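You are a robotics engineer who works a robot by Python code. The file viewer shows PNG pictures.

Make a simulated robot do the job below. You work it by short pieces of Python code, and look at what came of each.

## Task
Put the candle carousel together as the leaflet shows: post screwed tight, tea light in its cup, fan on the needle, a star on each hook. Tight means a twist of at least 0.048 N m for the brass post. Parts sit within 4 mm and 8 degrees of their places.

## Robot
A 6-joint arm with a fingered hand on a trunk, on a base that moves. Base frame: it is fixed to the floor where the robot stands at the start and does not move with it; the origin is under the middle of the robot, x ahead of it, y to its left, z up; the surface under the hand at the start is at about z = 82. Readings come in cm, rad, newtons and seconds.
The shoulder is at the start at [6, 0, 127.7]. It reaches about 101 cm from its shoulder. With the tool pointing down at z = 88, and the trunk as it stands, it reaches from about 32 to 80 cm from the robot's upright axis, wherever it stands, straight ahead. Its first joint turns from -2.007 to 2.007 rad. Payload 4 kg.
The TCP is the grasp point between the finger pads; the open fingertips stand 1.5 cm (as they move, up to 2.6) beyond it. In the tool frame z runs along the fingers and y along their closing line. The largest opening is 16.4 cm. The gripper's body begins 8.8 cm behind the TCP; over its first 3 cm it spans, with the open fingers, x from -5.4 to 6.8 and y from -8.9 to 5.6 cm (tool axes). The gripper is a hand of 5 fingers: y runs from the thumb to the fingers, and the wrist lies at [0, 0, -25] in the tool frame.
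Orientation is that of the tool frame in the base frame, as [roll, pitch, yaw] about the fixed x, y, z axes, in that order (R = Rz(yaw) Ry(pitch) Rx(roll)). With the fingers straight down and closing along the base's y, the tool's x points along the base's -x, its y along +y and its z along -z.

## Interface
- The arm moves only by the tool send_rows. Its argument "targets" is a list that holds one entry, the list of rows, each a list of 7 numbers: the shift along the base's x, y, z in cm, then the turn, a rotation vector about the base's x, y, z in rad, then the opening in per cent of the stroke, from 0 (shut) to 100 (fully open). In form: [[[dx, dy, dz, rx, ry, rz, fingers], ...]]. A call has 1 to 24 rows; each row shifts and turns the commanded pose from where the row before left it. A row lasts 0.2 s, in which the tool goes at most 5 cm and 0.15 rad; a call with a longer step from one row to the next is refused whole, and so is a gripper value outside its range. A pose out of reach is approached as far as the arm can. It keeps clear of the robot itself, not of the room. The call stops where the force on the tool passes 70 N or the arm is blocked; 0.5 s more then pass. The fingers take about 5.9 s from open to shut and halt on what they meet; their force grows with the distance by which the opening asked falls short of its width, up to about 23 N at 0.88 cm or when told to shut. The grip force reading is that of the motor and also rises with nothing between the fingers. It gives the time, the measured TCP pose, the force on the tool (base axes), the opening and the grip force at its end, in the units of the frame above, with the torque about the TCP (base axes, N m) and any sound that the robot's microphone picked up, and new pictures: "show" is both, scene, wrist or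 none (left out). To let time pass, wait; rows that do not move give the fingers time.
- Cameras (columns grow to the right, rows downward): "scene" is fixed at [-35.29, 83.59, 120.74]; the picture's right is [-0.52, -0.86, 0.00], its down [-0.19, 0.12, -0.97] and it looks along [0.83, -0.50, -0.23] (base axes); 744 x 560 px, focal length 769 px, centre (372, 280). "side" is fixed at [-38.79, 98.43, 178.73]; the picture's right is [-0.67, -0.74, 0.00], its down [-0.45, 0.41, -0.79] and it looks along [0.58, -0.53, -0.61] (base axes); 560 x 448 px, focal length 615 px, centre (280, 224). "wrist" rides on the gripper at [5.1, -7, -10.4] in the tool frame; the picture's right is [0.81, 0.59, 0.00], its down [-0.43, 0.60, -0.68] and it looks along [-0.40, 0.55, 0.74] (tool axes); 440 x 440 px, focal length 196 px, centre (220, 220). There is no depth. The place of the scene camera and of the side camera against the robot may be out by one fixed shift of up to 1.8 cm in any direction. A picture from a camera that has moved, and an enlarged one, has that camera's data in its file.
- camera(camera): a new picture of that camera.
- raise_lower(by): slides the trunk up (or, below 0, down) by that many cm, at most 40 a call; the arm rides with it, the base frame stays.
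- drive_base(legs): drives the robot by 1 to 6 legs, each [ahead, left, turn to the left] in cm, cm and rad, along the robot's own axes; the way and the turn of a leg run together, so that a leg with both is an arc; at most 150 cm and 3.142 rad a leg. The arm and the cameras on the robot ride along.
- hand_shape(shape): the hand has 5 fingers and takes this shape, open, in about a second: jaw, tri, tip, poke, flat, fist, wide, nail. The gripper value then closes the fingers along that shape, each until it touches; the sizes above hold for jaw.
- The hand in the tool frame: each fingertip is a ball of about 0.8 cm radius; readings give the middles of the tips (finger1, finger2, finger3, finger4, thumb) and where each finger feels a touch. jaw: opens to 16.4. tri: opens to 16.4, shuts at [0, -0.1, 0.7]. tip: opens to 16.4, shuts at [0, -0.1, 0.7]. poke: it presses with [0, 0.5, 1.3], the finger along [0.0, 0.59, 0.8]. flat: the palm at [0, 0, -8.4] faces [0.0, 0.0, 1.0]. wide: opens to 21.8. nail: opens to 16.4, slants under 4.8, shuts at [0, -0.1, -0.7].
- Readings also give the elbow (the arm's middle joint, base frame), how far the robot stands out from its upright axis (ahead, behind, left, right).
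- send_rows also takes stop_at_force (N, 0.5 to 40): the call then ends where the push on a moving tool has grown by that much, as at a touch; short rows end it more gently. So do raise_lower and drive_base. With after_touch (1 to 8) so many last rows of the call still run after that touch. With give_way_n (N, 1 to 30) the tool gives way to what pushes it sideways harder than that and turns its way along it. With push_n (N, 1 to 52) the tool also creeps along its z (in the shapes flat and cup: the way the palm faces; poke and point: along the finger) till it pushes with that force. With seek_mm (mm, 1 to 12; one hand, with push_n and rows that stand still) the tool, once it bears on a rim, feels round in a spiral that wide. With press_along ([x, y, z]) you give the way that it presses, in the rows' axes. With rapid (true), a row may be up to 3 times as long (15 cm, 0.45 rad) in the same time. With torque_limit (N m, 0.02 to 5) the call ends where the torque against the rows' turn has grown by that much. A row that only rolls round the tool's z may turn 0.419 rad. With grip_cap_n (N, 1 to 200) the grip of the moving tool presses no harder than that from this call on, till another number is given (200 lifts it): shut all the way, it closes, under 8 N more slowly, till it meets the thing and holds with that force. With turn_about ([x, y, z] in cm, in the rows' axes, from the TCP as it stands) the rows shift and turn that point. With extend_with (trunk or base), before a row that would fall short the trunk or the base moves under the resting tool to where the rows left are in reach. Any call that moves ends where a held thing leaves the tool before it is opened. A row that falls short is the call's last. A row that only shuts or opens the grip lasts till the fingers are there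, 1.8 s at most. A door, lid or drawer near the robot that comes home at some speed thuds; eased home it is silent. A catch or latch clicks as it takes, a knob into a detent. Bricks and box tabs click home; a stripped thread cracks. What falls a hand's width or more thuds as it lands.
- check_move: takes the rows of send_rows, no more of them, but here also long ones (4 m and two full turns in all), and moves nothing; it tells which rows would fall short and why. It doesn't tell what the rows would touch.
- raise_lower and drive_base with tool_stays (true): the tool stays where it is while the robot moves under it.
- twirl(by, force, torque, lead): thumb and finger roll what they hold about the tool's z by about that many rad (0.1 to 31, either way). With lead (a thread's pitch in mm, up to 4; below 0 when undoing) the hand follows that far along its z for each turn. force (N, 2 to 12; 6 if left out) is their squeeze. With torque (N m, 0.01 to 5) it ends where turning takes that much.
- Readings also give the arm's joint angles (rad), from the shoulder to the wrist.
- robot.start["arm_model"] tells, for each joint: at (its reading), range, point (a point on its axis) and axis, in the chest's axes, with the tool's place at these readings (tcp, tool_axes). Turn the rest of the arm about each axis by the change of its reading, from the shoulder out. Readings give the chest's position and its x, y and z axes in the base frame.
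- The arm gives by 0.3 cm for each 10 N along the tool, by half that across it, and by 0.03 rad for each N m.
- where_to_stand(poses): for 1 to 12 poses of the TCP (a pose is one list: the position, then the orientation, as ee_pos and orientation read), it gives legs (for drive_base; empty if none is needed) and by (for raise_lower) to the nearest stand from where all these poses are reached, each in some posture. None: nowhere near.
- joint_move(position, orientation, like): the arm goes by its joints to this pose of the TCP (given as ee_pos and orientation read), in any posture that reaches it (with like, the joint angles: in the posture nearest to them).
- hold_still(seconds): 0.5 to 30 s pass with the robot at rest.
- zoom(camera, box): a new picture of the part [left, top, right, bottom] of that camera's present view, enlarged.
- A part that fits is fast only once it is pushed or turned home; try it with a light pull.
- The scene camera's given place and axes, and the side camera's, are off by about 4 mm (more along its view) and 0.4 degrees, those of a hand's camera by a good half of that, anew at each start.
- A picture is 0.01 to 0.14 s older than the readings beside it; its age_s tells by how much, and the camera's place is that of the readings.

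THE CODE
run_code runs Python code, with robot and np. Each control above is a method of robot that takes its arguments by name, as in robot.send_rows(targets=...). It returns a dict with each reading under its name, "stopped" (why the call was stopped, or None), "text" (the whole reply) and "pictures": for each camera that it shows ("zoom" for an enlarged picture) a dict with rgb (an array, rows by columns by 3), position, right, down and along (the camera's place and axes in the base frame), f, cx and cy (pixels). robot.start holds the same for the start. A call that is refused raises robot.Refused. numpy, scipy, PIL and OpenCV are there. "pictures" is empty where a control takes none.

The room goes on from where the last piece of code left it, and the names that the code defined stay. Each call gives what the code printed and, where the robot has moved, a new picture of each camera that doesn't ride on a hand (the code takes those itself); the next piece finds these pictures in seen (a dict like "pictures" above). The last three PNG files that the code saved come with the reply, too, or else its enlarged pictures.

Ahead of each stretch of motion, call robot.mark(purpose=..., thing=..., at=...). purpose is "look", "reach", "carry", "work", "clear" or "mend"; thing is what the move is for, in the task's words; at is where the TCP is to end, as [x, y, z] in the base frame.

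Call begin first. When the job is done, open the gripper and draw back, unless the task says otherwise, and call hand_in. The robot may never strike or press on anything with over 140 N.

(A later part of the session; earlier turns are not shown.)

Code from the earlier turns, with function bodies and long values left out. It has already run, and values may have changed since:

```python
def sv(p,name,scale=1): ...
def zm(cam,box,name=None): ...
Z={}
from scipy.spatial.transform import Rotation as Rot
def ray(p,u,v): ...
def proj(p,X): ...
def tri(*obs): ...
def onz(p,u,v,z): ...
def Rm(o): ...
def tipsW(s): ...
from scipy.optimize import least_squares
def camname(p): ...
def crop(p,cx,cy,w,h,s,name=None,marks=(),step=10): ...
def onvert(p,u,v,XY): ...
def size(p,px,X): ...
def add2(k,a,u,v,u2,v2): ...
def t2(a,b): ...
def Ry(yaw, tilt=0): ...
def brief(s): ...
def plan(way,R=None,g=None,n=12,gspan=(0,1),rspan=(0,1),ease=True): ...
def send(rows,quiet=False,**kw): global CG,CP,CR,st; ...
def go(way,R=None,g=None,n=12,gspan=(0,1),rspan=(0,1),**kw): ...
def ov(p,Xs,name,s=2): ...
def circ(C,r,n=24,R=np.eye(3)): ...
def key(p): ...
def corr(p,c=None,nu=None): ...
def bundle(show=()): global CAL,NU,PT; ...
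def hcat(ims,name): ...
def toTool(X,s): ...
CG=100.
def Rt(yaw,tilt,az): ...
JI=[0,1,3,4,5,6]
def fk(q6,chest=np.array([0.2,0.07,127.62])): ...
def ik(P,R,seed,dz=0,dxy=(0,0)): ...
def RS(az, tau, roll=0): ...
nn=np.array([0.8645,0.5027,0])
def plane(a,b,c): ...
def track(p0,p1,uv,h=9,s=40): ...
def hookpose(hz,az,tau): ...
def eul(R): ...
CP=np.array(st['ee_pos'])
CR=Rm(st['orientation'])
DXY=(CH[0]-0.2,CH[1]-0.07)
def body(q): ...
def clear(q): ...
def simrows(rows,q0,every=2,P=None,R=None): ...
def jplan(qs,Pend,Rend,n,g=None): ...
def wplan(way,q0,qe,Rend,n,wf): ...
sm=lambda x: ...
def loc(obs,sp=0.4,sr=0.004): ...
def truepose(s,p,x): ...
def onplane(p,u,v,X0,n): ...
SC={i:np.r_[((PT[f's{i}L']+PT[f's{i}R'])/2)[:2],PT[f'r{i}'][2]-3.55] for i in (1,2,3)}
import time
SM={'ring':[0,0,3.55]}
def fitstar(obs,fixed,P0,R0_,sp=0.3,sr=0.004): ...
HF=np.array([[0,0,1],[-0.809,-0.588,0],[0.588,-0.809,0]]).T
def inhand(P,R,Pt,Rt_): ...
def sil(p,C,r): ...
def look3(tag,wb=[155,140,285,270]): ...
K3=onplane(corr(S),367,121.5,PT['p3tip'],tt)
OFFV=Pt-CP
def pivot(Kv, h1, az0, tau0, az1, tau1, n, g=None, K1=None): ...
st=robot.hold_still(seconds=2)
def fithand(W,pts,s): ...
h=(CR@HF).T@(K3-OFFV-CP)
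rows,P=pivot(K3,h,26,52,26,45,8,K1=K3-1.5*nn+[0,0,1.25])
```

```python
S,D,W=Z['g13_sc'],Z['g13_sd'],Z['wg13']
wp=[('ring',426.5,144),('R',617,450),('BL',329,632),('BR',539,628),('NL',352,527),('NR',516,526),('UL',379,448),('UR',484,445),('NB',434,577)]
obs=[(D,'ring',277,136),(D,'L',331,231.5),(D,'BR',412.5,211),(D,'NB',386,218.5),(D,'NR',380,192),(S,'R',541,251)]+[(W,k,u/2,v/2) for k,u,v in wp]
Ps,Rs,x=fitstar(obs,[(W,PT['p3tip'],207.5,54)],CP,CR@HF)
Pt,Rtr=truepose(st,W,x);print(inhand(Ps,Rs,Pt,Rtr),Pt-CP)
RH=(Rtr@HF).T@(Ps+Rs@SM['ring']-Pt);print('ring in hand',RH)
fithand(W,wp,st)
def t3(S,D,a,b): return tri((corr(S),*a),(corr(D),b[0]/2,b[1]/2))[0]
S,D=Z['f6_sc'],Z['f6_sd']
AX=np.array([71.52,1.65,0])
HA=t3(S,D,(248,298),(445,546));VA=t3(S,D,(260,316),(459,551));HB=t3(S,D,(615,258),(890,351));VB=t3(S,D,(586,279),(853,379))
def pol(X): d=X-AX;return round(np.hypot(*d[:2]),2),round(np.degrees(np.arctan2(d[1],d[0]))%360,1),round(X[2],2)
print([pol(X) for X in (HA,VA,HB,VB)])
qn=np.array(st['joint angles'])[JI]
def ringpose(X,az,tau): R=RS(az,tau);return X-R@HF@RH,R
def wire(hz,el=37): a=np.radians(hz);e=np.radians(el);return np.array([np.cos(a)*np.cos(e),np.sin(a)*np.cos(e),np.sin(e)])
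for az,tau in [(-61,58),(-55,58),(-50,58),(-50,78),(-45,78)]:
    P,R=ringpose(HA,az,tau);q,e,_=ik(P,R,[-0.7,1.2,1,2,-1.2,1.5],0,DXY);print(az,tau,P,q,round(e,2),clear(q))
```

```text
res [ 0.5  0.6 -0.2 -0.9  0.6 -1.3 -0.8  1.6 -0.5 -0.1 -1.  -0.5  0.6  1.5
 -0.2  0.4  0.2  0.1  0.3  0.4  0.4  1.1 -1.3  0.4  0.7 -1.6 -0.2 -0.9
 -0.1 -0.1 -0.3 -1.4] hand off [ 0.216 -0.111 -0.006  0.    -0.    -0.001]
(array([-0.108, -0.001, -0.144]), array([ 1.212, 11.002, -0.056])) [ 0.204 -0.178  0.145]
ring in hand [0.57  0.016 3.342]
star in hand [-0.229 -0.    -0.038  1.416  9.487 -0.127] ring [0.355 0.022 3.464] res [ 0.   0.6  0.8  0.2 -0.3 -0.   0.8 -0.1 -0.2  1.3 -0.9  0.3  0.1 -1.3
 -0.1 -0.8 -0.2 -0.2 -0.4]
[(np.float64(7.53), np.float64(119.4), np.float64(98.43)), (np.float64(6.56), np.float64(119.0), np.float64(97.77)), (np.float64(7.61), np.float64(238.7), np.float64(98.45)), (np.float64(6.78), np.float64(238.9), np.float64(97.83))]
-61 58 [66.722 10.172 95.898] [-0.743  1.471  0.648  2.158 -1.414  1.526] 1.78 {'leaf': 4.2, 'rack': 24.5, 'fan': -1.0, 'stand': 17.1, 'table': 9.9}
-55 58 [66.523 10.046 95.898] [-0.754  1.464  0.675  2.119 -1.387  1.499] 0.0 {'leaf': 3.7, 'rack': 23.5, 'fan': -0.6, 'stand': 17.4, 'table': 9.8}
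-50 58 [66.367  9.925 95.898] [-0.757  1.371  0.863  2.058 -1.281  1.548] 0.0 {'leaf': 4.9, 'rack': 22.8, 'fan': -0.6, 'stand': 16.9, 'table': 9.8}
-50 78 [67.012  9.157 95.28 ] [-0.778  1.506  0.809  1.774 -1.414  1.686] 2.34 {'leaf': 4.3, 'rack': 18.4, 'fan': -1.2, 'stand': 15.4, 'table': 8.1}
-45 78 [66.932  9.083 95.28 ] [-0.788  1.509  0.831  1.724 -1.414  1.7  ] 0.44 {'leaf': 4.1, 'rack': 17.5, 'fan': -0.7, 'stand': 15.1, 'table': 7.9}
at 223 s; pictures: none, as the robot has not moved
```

```python
def splan(way,az0,tau0,az1,tau1,n=24,aspan=(0,1),tspan=(0,1),g=None,gspan=(0,1),taumid=None):
    base=plan(way,None,g,n,gspan=gspan);R=CR.copy();rows=[]
    for i in range(n):
        t=(i+1)/n;a=sm((t-aspan[0])/(aspan[1]-aspan[0]));b=sm((t-tspan[0])/(tspan[1]-tspan[0]))
        Rn=RS(az0+(az1-az0)*a,tau0+(tau1-tau0)*b)
        rows.append([*base[i][:3],*map(float,Rot.from_matrix(Rn@R.T).as_rotvec()),base[i][6]]);R=Rn
    return rows
RH=np.array([0.5,0.02,3.38])
P,R=ringpose(HA+1.6*wire(119,42),-48,57)
rows=splan([[24,33,95],[40,18.5,98.5],[58,11,98],P],26,45,-48,57,24,aspan=(0.1,1),tspan=(0.55,1))
simrows(rows,qn);print(robot.check_move(targets=[rows])['text'])
```

```text
1 [21.8 38.7 93.2] [-1.5   0.95  1.72  1.58 -0.66  1.82] 0.0 {'leaf': 16.9, 'rack': 4.1, 'fan': 49.7, 'stand': 35.8, 'table': 7.8}
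3 [22.8 35.6 94.2] [-1.48  0.89  1.81  1.58 -0.68  1.87] 0.0 {'leaf': 17.1, 'rack': 4.8, 'fan': 47.2, 'stand': 33.2, 'table': 8.8}
5 [24.6 32.  95.3] [-1.46  0.84  1.89  1.61 -0.7   1.9 ] 0.0 {'leaf': 16.8, 'rack': 5.9, 'fan': 44.0, 'stand': 30.0, 'table': 9.9}
7 [28.  27.7 96.6] [-1.39  0.78  1.96  1.64 -0.72  1.93] 0.0 {'leaf': 15.6, 'rack': 7.8, 'fan': 39.1, 'stand': 25.4, 'table': 11.1}
9 [33.2 23.1 97.8] [-1.28  0.74  2.    1.66 -0.73  1.93] 0.0 {'leaf': 14.8, 'rack': 11.4, 'fan': 32.7, 'stand': 20.1, 'table': 12.4}
11 [38.9 19.1 98.5] [-1.15  0.73  1.98  1.7  -0.74  1.89] 0.0 {'leaf': 14.4, 'rack': 16.0, 'fan': 26.0, 'stand': 15.1, 'table': 13.1}
13 [44.6 15.8 98.5] [-1.03  0.77  1.91  1.76 -0.77  1.85] 0.0 {'leaf': 14.8, 'rack': 19.9, 'fan': 19.5, 'stand': 11.5, 'table': 13.0}
15 [50.6 12.9 98.3] [-0.92  0.84  1.78  1.81 -0.83  1.8 ] 0.0 {'leaf': 16.2, 'rack': 21.6, 'fan': 12.8, 'stand': 9.9, 'table': 12.8}
17 [56.  11.2 98.1] [-0.85  0.94  1.6   1.88 -0.92  1.74] 0.0 {'leaf': 15.3, 'rack': 21.7, 'fan': 7.3, 'stand': 10.9, 'table': 12.4}
19 [60.2 11.  97.8] [-0.81  1.07  1.38  1.96 -1.03  1.67] 0.0 {'leaf': 10.6, 'rack': 21.5, 'fan': 3.8, 'stand': 13.3, 'table': 12.0}
21 [63.5 10.9 97.4] [-0.79  1.2   1.15  2.02 -1.15  1.61] 0.0 {'leaf': 6.9, 'rack': 21.8, 'fan': 1.5, 'stand': 15.4, 'table': 11.4}
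23 [65.7 10.9 96.9] [-0.77  1.32  0.93  2.06 -1.25  1.55] 0.0 {'leaf': 4.8, 'rack': 22.6, 'fan': 0.3, 'stand': 17.1, 'table': 10.9}
max step 3.602017412168328 0.0757292360425101
every row is in reach
fingertips at the last pose, as now bent (base frame): [[65.9, 9.3, 97.6], [64.8, 9.6, 96.2], [65.5, 11.1, 95.4], [66.9, 11.5, 96.2], [67.1, 10.5, 97.6]]
at 223 s; pictures: scene, side
```

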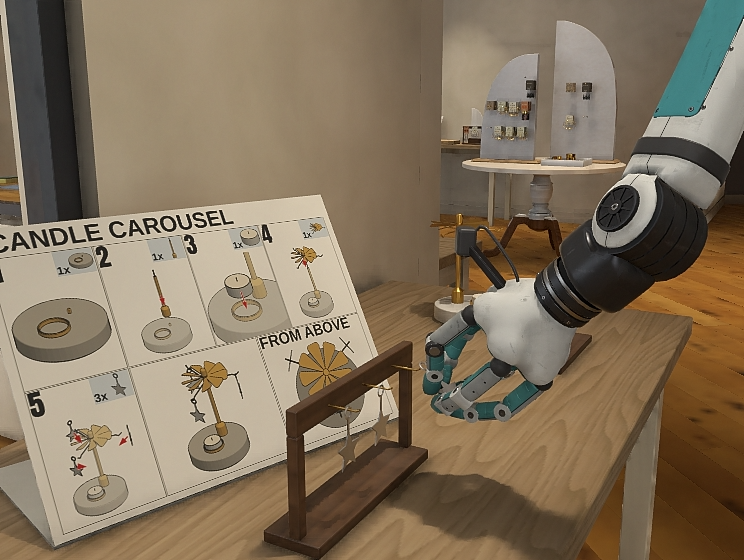

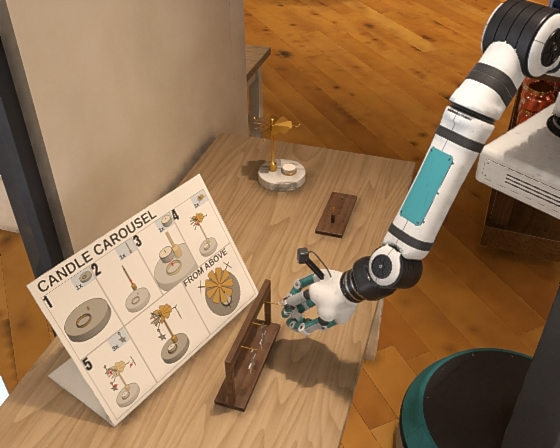

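```python
robot.mark(purpose='carry',thing='star',at=ringpose(VA,-48,57)[0].tolist())
send(rows)
def lookF(tag):
    Z[tag+'_sc']=zm('scene',[400,190,524,283],'a.png')
    Z[tag+'_sd']=zm('side',[226,100,319,175]);sv(Z[tag+'_sd'],'b.png',2)
    Z['w'+tag]=zm('wrist',[155,115,285,245]);sv(Z['w'+tag],'c.png',2)
lookF('k1');ov(Z['wk1'],[HA,VA],'c.png')
```

```text
{'stopped': None, 'time_s': 228.5, 'ee_pos': [65.71, 10.94, 96.99], 'orientation': [-2.244, -0.52, -2.035], 'contact_force': [0.5, -0.6, 0.1], 'wrist_torque': [0.04, 0.03, 0.03], 'opening': 1.37, 'grip_force': 0.0, 'fingertips': [[1.4, -0.57, 0.65], [0.95, 1.2, 0.75], [-0.87, 1.22, 0.57], [-1.38, -0.39, 0.71], [0.05, -1.47, 0.68]], 'joint angles': [-0.771, 1.307, 0.0, 0.941, 2.058, -1.251, 1.552]}
  > joints allow a turn about the tool's z of: [1.396, -4.538]
cmd [65.725 10.915 96.938] err [-0.015  0.025  0.052] [-0.005 -0.    -0.002]
at 228 s; pictures: scene, side, a.png, b.png, c.png
```

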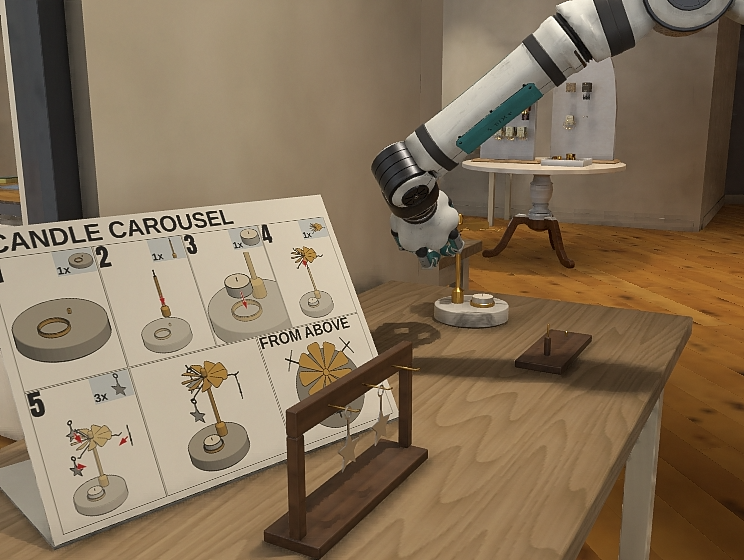

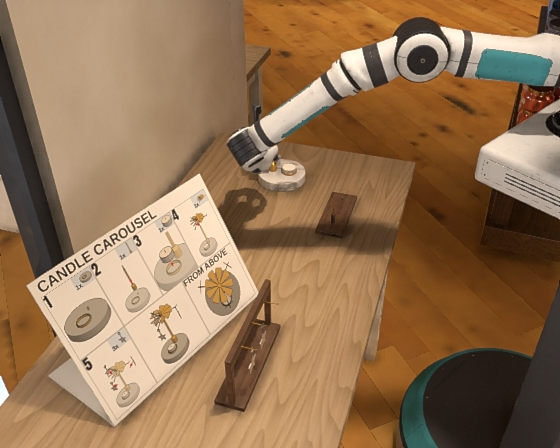

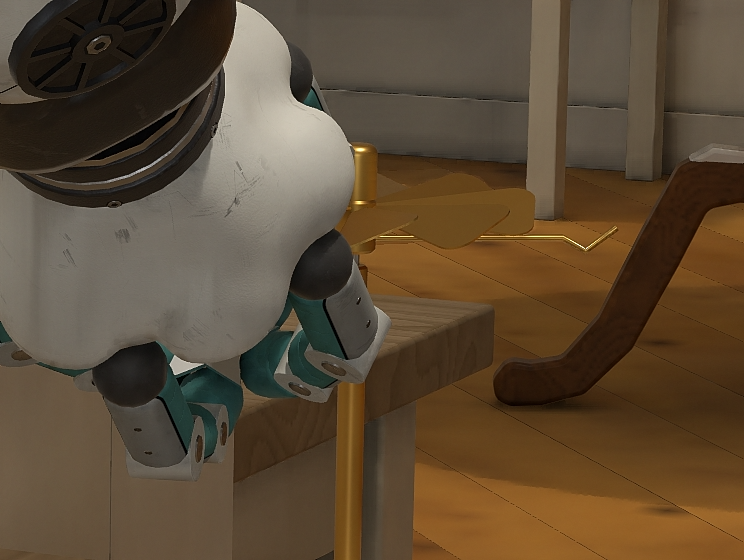

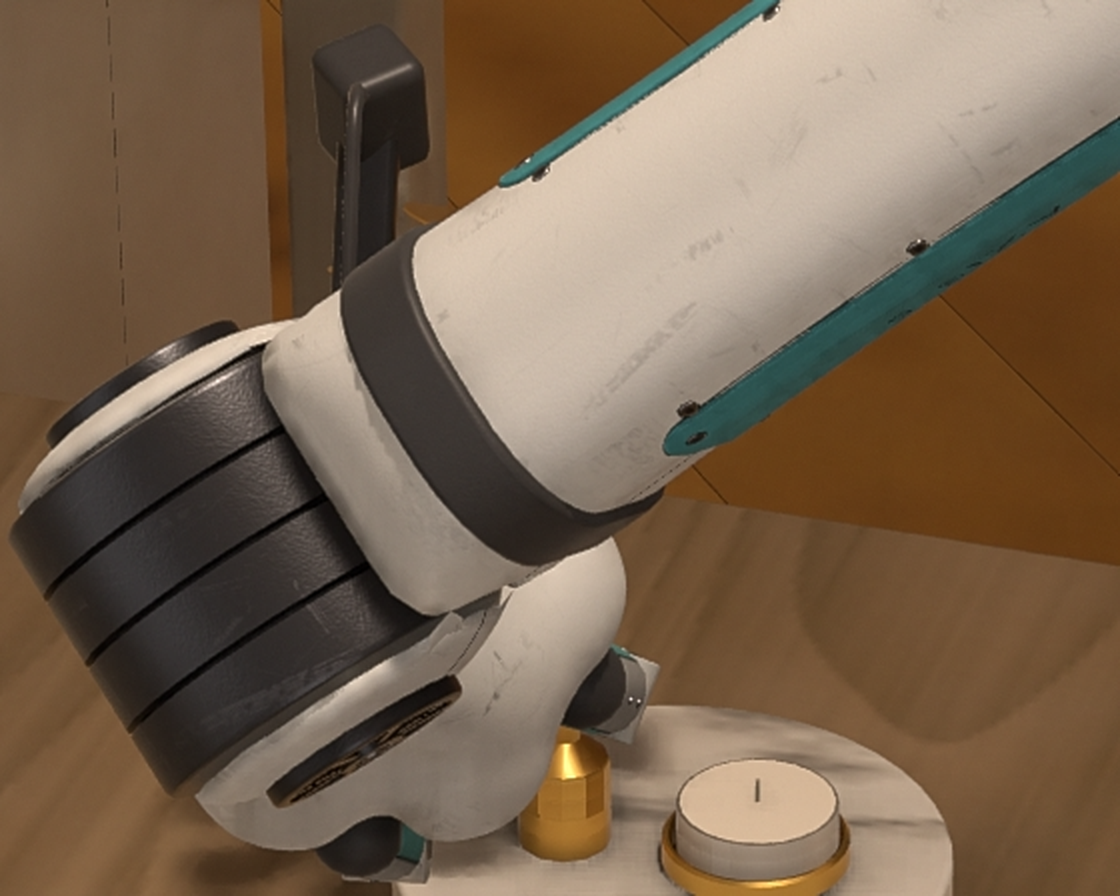

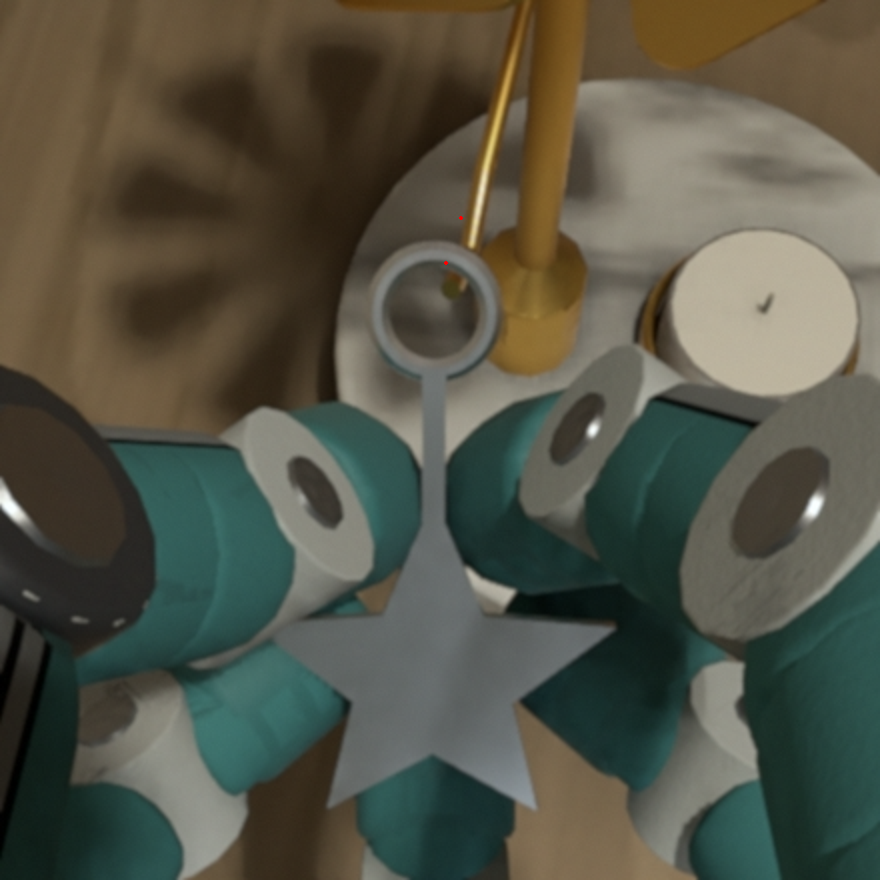

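```python
W=Z['wk1'];Z['wk1b']=zm('wrist',[130,10,390,270])
HUB=np.array([71.52,1.65,100.95])
ov(Z['wk1b'],[HA,VA,HB,VB,HUB,PT['wick2'],PT['foot7t']],'a.png')
RH1,_=fithand(W,[('ring',436.5,310),('R',617,625),('BL',327,810),('BR',538,812),('NL',351,704),('NR',513,703),('UL',381,620),('UR',485,618),('NB',433,754)],st)
Rr=Rm(st['orientation']);ring=np.array(st['ee_pos'])+Rr@HF@RH1
def onray(p,u,v,X):
    o,d=ray(corr(p,None,{}),u/2,v/2);return o+d*((X-o)@d)
tip=onray(W,453,288,HA);print(tip,tip-HA,ring,tip-ring)
```

```text
star in hand [-0.292 -0.118 -0.103  1.686 14.048  1.154] ring [ 0.571 -0.164  3.34 ] res [-0.6  1.   1.3  0.5 -1.2  0.8  0.3 -0.8 -0.   0.1  0.5  0.3 -0.  -1.7
  0.2 -0.8 -0.4  0.4 -1. ]
[67.647  8.303 98.311] [-0.182  0.095 -0.119] [67.122  9.133 99.491] [ 0.525 -0.83  -1.18 ]
at 228 s; pictures: a.png
```

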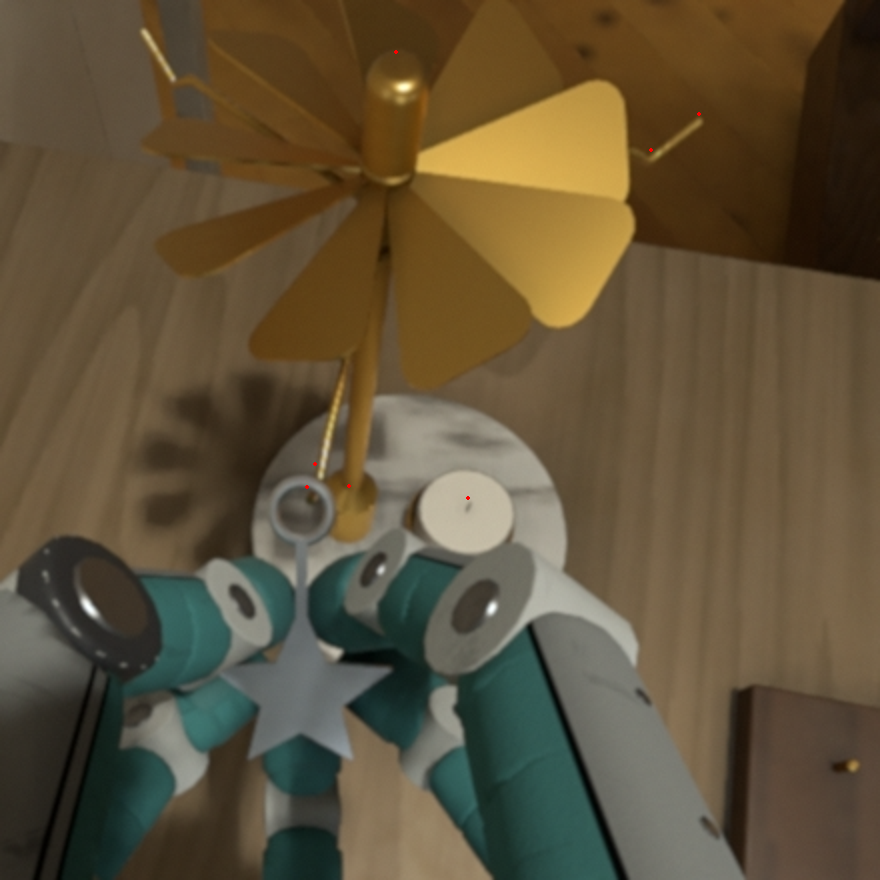

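```python
go([CP+tip-ring+0.15*wire(119)],None,None,n=5)
lookF('k2')
```

```text
{'stopped': None, 'time_s': 229.7, 'ee_pos': [66.16, 10.23, 95.85], 'orientation': [-2.244, -0.52, -2.035], 'contact_force': [0.2, 0.2, -0.5], 'wrist_torque': [0.02, 0.0, -0.01], 'opening': 1.37, 'grip_force': 0.1, 'fingertips': [[1.4, -0.57, 0.65], [0.95, 1.2, 0.75], [-0.87, 1.22, 0.57], [-1.38, -0.39, 0.71], [0.05, -1.47, 0.68]], 'joint angles': [-0.757, 1.325, 0.0, 0.937, 2.047, -1.237, 1.56]}
  > joints allow a turn about the tool's z of: [1.396, -4.538]
cmd [66.192 10.19  95.849] err [-0.032  0.04   0.001] [-0.005 -0.    -0.002]
at 230 s; pictures: scene, side, a.png, b.png, c.png
```

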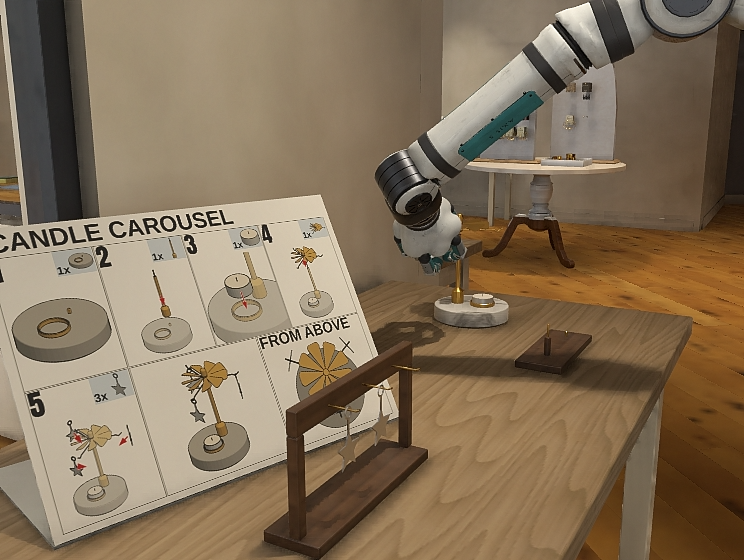

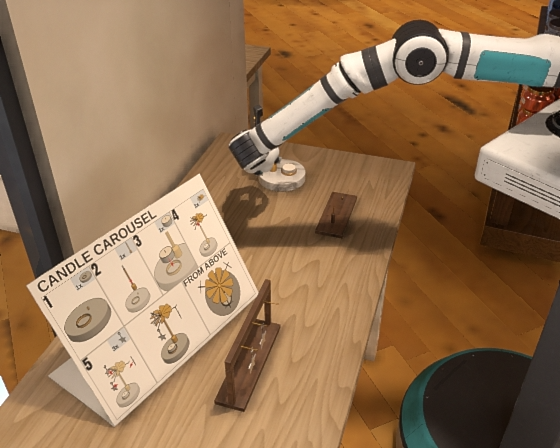

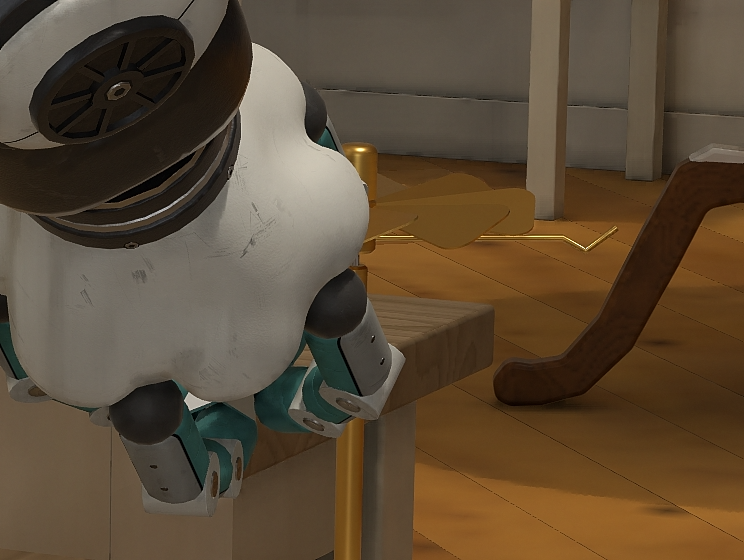

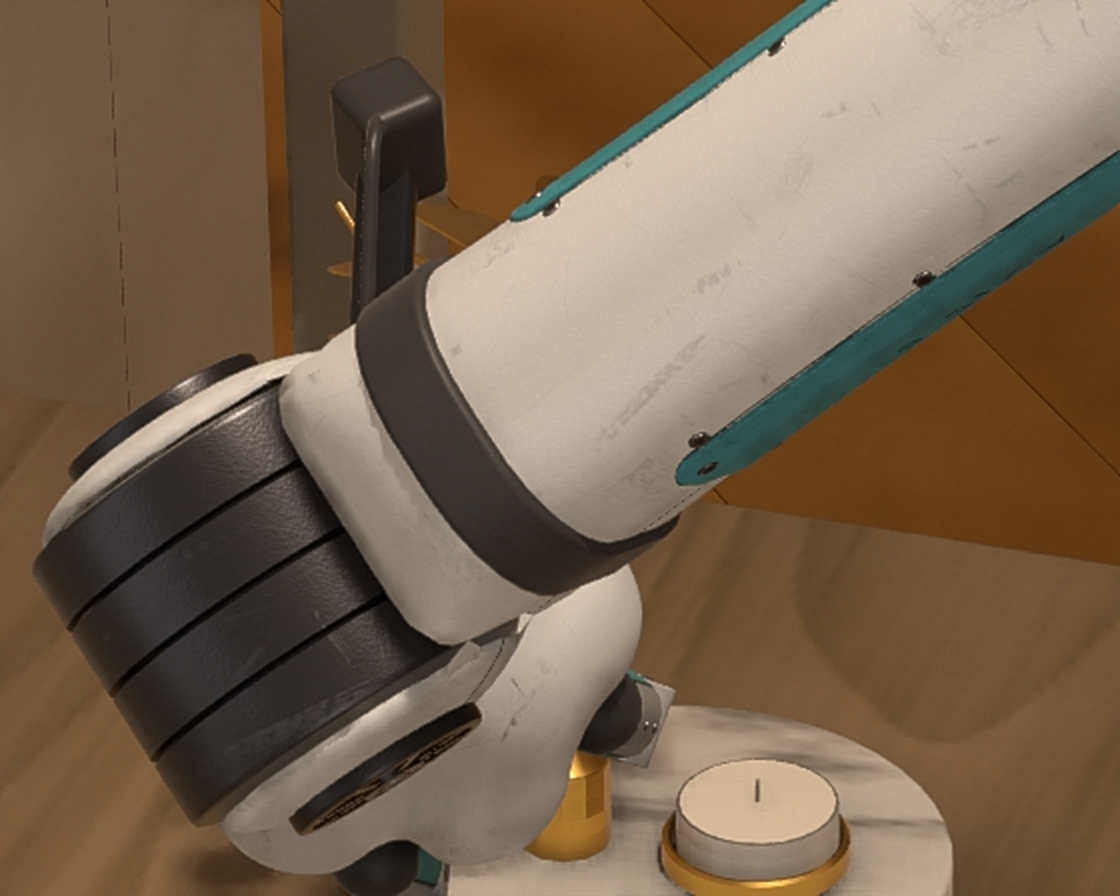

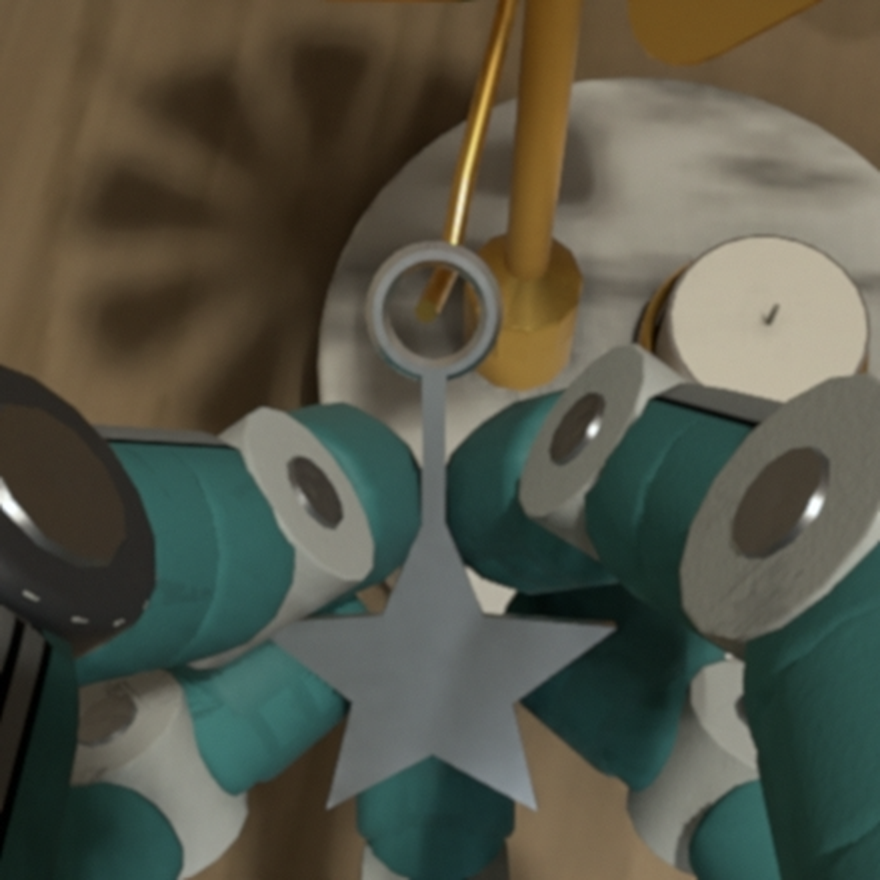

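```python
go([CP-1.15*wire(119)],None,None,n=5)
lookF('k3')
qn=np.array(st['joint angles'])[JI]
K=CP+CR@HF@RH1
for az,tau in [(-44,72),(-42,76),(-40,80)]:
    R=RS(az,tau);q,e,_=ik(K-R@HF@RH1,R,qn,0,DXY);print(az,tau,q,round(e,2),clear(q))
```

```text
{'stopped': None, 'time_s': 231.0, 'ee_pos': [66.59, 9.36, 95.24], 'orientation': [-2.247, -0.522, -2.036], 'contact_force': [0.0, 0.1, -0.2], 'wrist_torque': [0.01, 0.0, 0.01], 'opening': 1.37, 'grip_force': 0.0, 'fingertips': [[1.4, -0.57, 0.65], [0.95, 1.2, 0.75], [-0.87, 1.22, 0.57], [-1.48, -0.46, 0.68], [0.05, -1.47, 0.68]], 'joint angles': [-0.745, 1.335, 0.0, 0.939, 2.037, -1.223, 1.566]}
  > joints allow a turn about the tool's z of: [1.396, -4.538]
cmd [66.637  9.387 95.157] err [-0.047 -0.027  0.083] [-0.006  0.003 -0.004]
-44 72 [-0.776  1.453  0.897  1.781 -1.334  1.692] 0.0 {'leaf': 5.0, 'rack': 18.6, 'fan': -0.8, 'stand': 15.1, 'table': 7.7}
-42 76 [-0.78   1.473  0.911  1.7   -1.355  1.734] 0.0 {'leaf': 5.2, 'rack': 17.9, 'fan': -0.8, 'stand': 14.5, 'table': 7.3}
-40 80 [-0.781  1.496  0.921  1.62  -1.38   1.775] 0.0 {'leaf': 5.6, 'rack': 17.4, 'fan': -1.0, 'stand': 14.0, 'table': 6.9}
at 231 s; pictures: scene, side, a.png, b.png, c.png
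```

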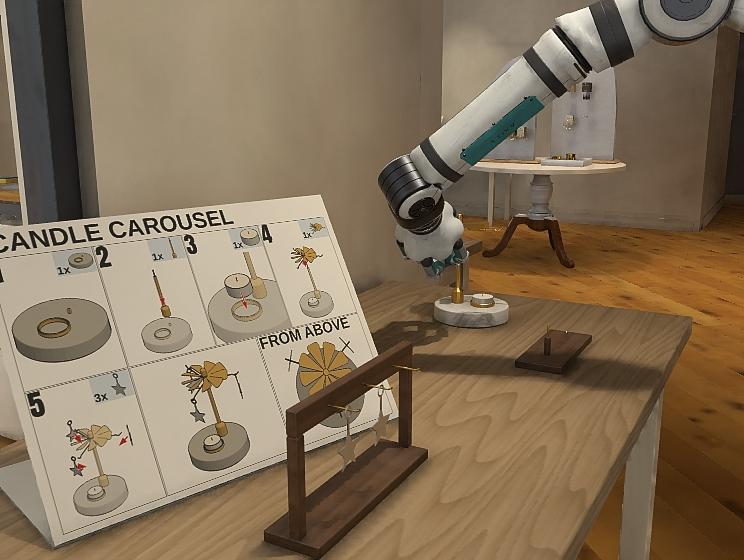

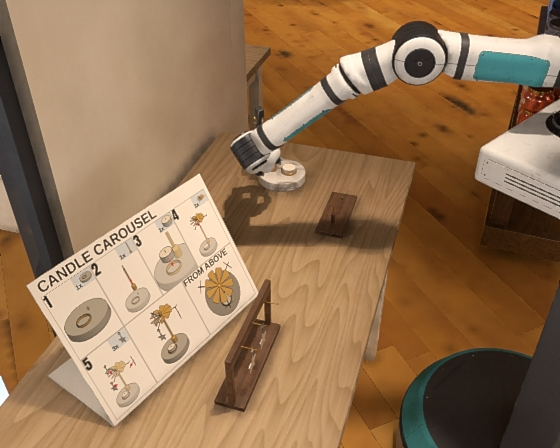

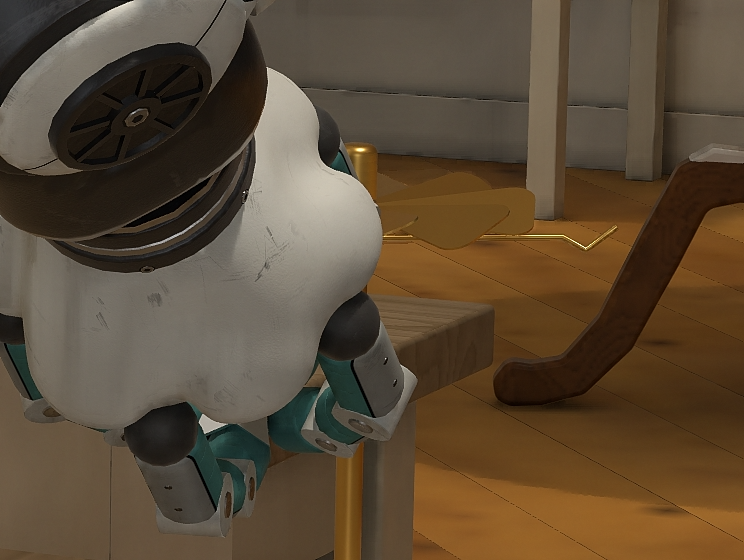

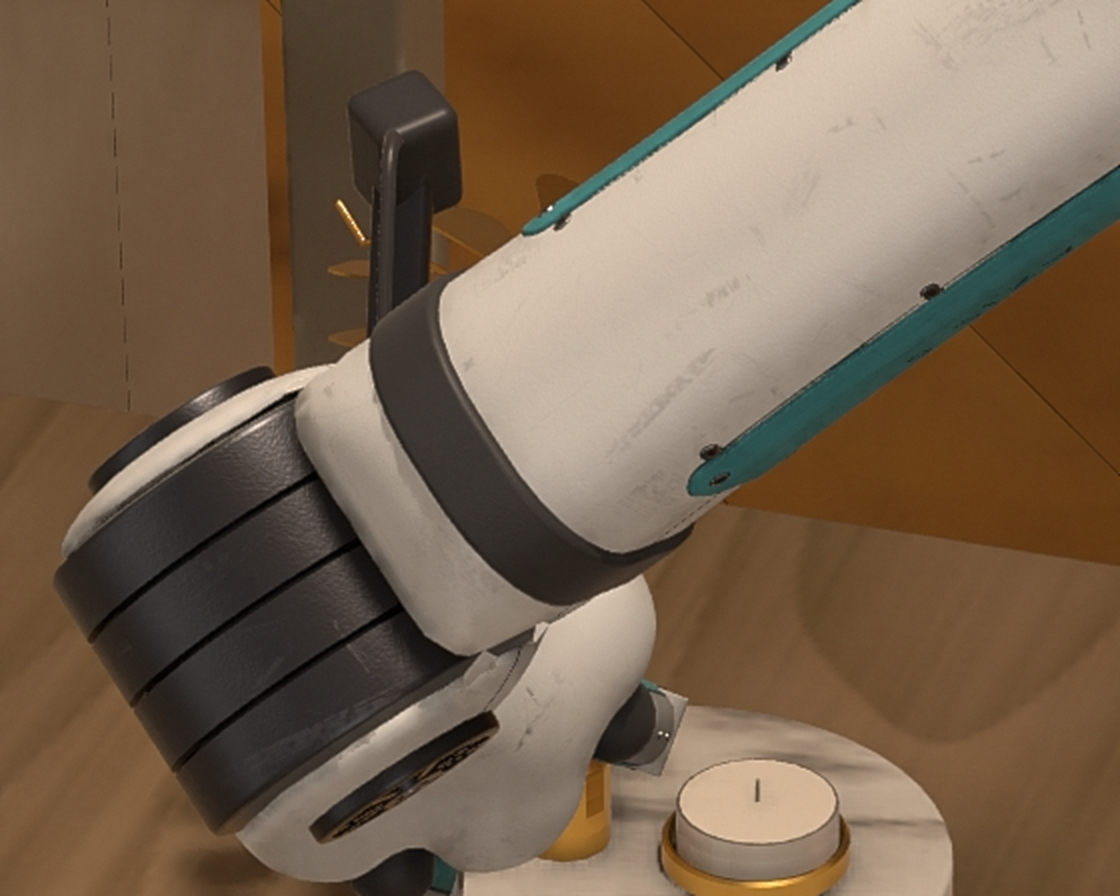

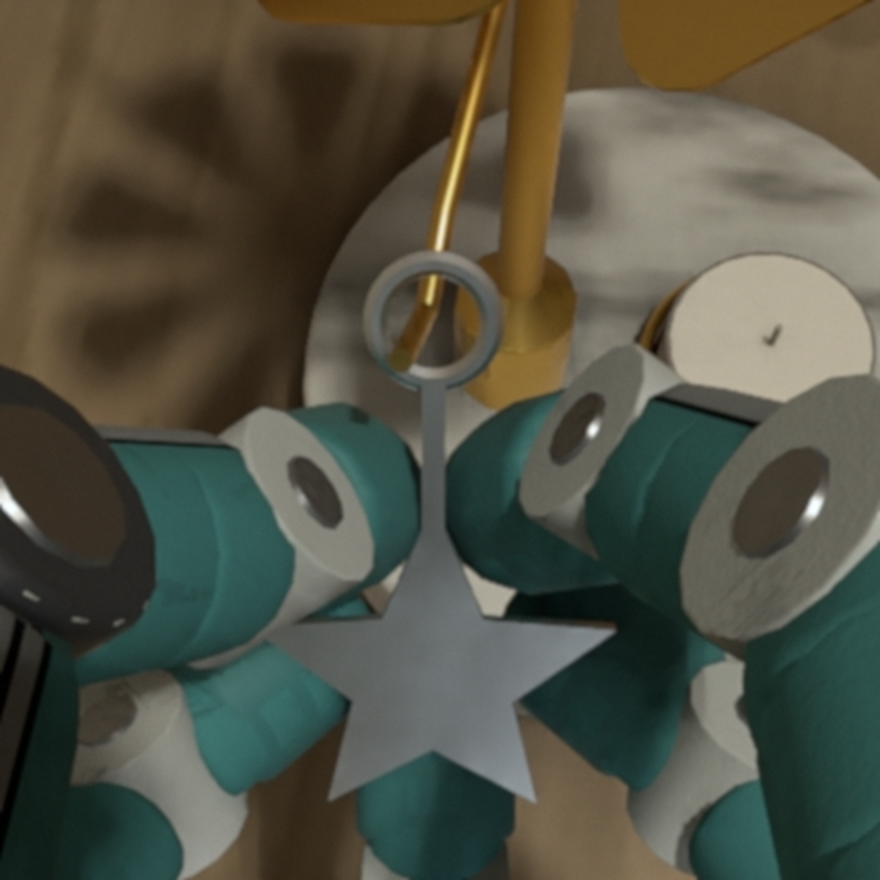

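```python
OFFV=np.zeros(3)
V=CP+CR@HF@[0.55,-0.1,3.42]
rows,P=pivot(V,[-0.8,-0.05,3.9],-48,57,-43,75,9)
rows+=[[0,0,0,0,0,0,g] for g in (12,15,18,21,23)]
robot.mark(purpose='carry',thing='star',at=P.tolist())
send(rows)
time.sleep(1)
lookF('k4')
```

```text
h0 [ 0.55  -0.1    3.421] end [67.979  7.791 93.751]
{'stopped': None, 'time_s': 234.9, 'ee_pos': [67.93, 7.88, 93.83], 'orientation': [-1.889, -0.605, -2.138], 'contact_force': [-0.2, -0.2, 0.3], 'wrist_torque': [0.01, 0.0, 0.01], 'opening': 3.65, 'grip_force': 0.0, 'fingertips': [[2.45, -0.82, 0.73], [1.58, 2.02, 0.69], [-1.64, 2.15, 0.6], [-2.49, -0.77, 0.81], [-0.01, -2.62, 0.69]], 'joint angles': [-0.761, 1.487, 0.0, 0.887, 1.714, -1.346, 1.723]}
  > mean force: [0.04, 0.07, -0.12]
  > joints allow a turn about the tool's z of: [1.222, -4.712]
cmd [67.979  7.791 93.751] err [-0.049  0.089  0.079] [-0.002 -0.    -0.002]
at 235 s; pictures: scene, side, a.png, b.png, c.png
```

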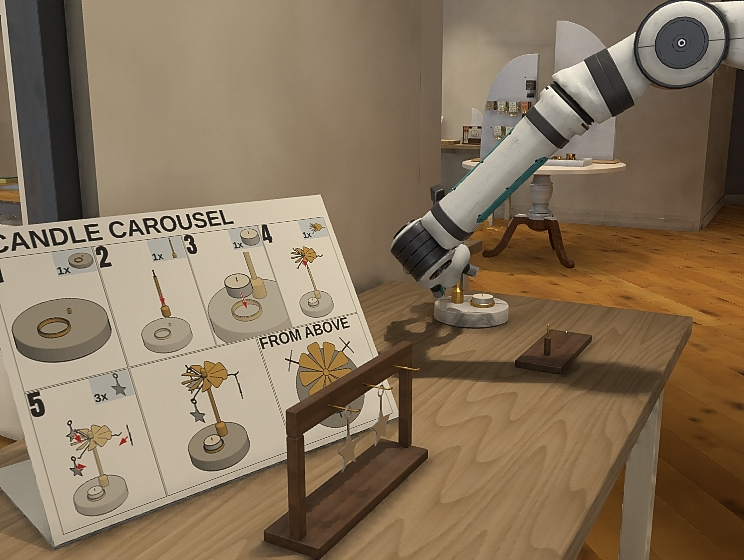

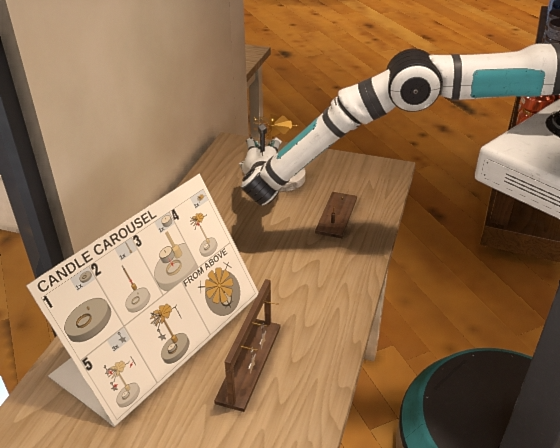

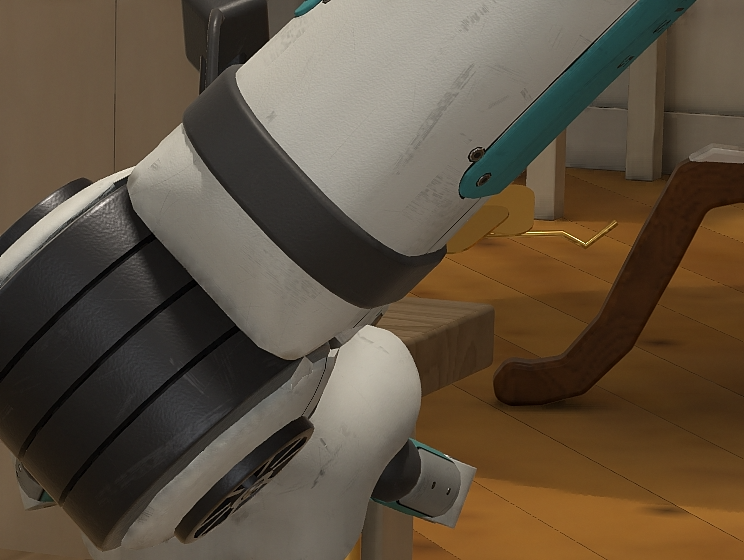

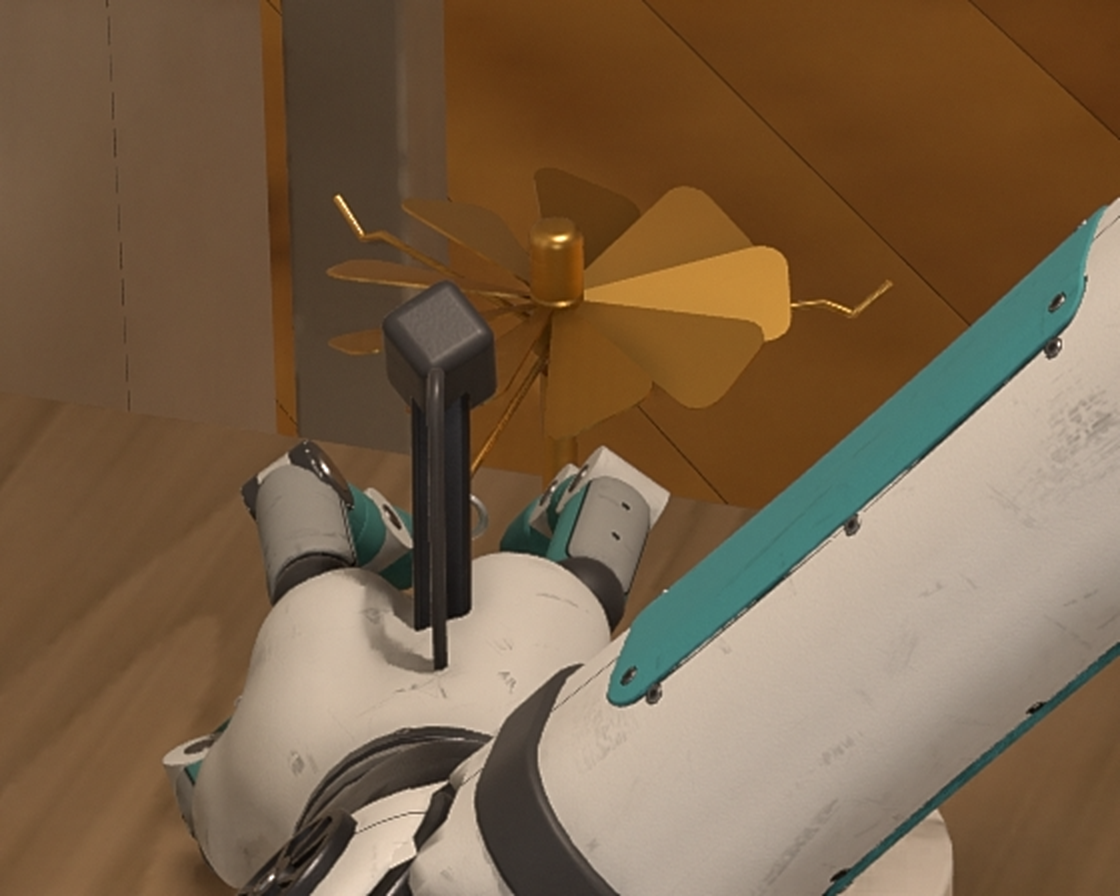

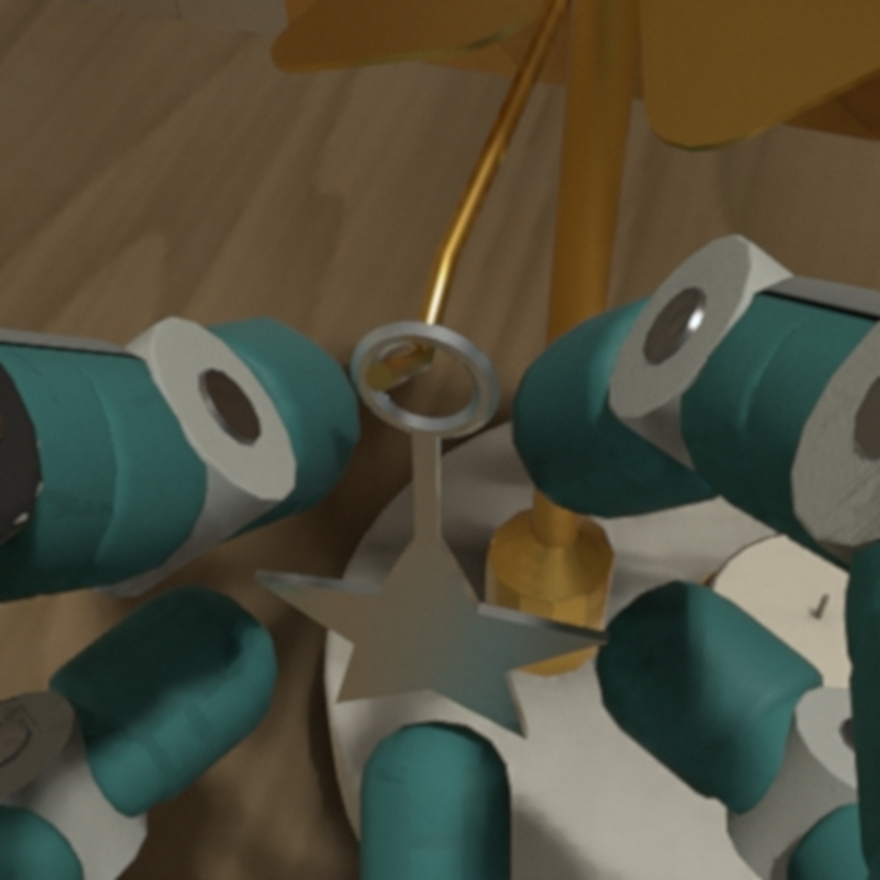

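```python
OFFR=np.array([0.17,-0.17,0.1])
qn=np.array(st['joint angles'])[JI]
RK=RS(30.2,80)
back=-np.array([np.cos(np.radians(-43)),np.sin(np.radians(-43)),0])
G2=SC[2]+0.45*RK[:,2]-OFFR
rows0=plan([CP+3.2*back+[0,0,-0.1]],None,None,5)
simrows(rows0,qn,every=5)
_CP=CP.copy();CP=CP+3.2*back+[0,0,-0.1]
rows1=splan([[57,13.5,95],[39,21,96],[23.5,35,92.5],G2-4.2*RK[:,2]],-43,75,30.2,80,24,aspan=(0,0.9),g=21)
CP=_CP
simrows(rows0+rows1,qn);print(robot.check_move(targets=[(rows0+rows1)[:24]])['text'])
p=zm('scene',[330,355,454,448],'a.png')
print([track(Z['s2_sc'],p,uv)[0]-uv for uv in [(250,436),(358,355),(339,493),(305,216)]])
```

```text
4 [65.6 10.  93.7] [-0.81  1.5   0.87  1.75 -1.38  1.72] 0.0 {'leaf': 3.6, 'rack': 15.9, 'fan': 0.2, 'stand': 13.9, 'table': 6.5}
max step 0.7939874054416649 0.0
1 [67.1  8.6 93.7] [-0.78  1.5   0.87  1.73 -1.36  1.72] 0.0 {'leaf': 5.0, 'rack': 17.9, 'fan': -1.5, 'stand': 14.4, 'table': 6.5}
3 [66.   9.6 93.7] [-0.8   1.5   0.87  1.74 -1.37  1.72] 0.0 {'leaf': 3.9, 'rack': 16.4, 'fan': -0.2, 'stand': 14.0, 'table': 6.5}
5 [64.6 10.4 93.9] [-0.83  1.45  0.96  1.72 -1.36  1.77] 0.0 {'leaf': 3.9, 'rack': 14.9, 'fan': 1.2, 'stand': 13.2, 'table': 6.7}
7 [61.8 11.5 94.4] [-0.87  1.36  1.16  1.66 -1.32  1.87] 0.0 {'leaf': 5.7, 'rack': 12.6, 'fan': 3.9, 'stand': 11.6, 'table': 7.2}
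9 [57.9 13.1 94.9] [-0.93  1.27  1.35  1.59 -1.29  1.98] 0.0 {'leaf': 9.2, 'rack': 10.6, 'fan': 7.5, 'stand': 9.8, 'table': 7.7}
11 [52.9 15.1 95.3] [-1.02  1.2   1.54  1.52 -1.28  2.09] 0.0 {'leaf': 12.1, 'rack': 10.0, 'fan': 12.4, 'stand': 8.6, 'table': 8.1}
13 [46.7 17.4 95.8] [-1.13  1.14  1.7   1.46 -1.29  2.2 ] 0.0 {'leaf': 12.0, 'rack': 12.2, 'fan': 18.6, 'stand': 9.7, 'table': 8.5}
15 [40.4 20.2 96. ] [-1.26  1.11  1.8   1.42 -1.31  2.28] 0.0 {'leaf': 11.9, 'rack': 13.1, 'fan': 25.4, 'stand': 13.5, 'table': 8.7}
17 [34.5 23.9 95.6] [-1.39  1.11  1.83  1.39 -1.32  2.32] 0.0 {'leaf': 12.6, 'rack': 9.9, 'fan': 32.4, 'stand': 18.7, 'table': 8.2}
19 [28.9 28.6 94.2] [-1.51  1.16  1.78  1.37 -1.32  2.32] 0.0 {'leaf': 13.5, 'rack': 6.7, 'fan': 39.7, 'stand': 24.8, 'table': 6.8}
21 [24.6 33.3 92.9] [-1.59  1.22  1.7   1.32 -1.31  2.29] 0.0 {'leaf': 15.4, 'rack': 4.9, 'fan': 45.6, 'stand': 30.4, 'table': 5.4}
23 [22.  37.7 92. ] [-1.62  1.26  1.61  1.26 -1.29  2.25] 0.0 {'leaf': 16.4, 'rack': 4.4, 'fan': 49.8, 'stand': 34.8, 'table': 4.5}
25 [20.3 41.8 91.4] [-1.64  1.31  1.51  1.2  -1.26  2.21] 0.0 {'leaf': 16.8, 'rack': 4.1, 'fan': 53.3, 'stand': 38.6, 'table': 3.9}
27 [19.3 45.1 90.9] [-1.65  1.37  1.38  1.22 -1.24  2.14] 0.0 {'leaf': 16.8, 'rack': 3.4, 'fan': 56.1, 'stand': 41.7, 'table': 3.4}
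28 [19.1 46.4 90.7] [-1.65  1.39  1.32  1.23 -1.23  2.1 ] 0.0 {'leaf': 16.7, 'rack': 3.1, 'fan': 57.1, 'stand': 42.9, 'table': 3.2}
max step 3.727322057010967 0.07400510082125095
every row is in reach
fingertips at the last pose, as now bent (base frame): [[23.6, 36.7, 93.9], [23.5, 35.6, 91.1], [22.0, 37.8, 89.3], [21.4, 40.2, 91.0], [22.3, 39.5, 93.9]]
[array([0., 0.]), array([0., 0.]), array([0., 0.]), array([0., 0.])]
at 235 s; pictures: scene, side, a.png
```

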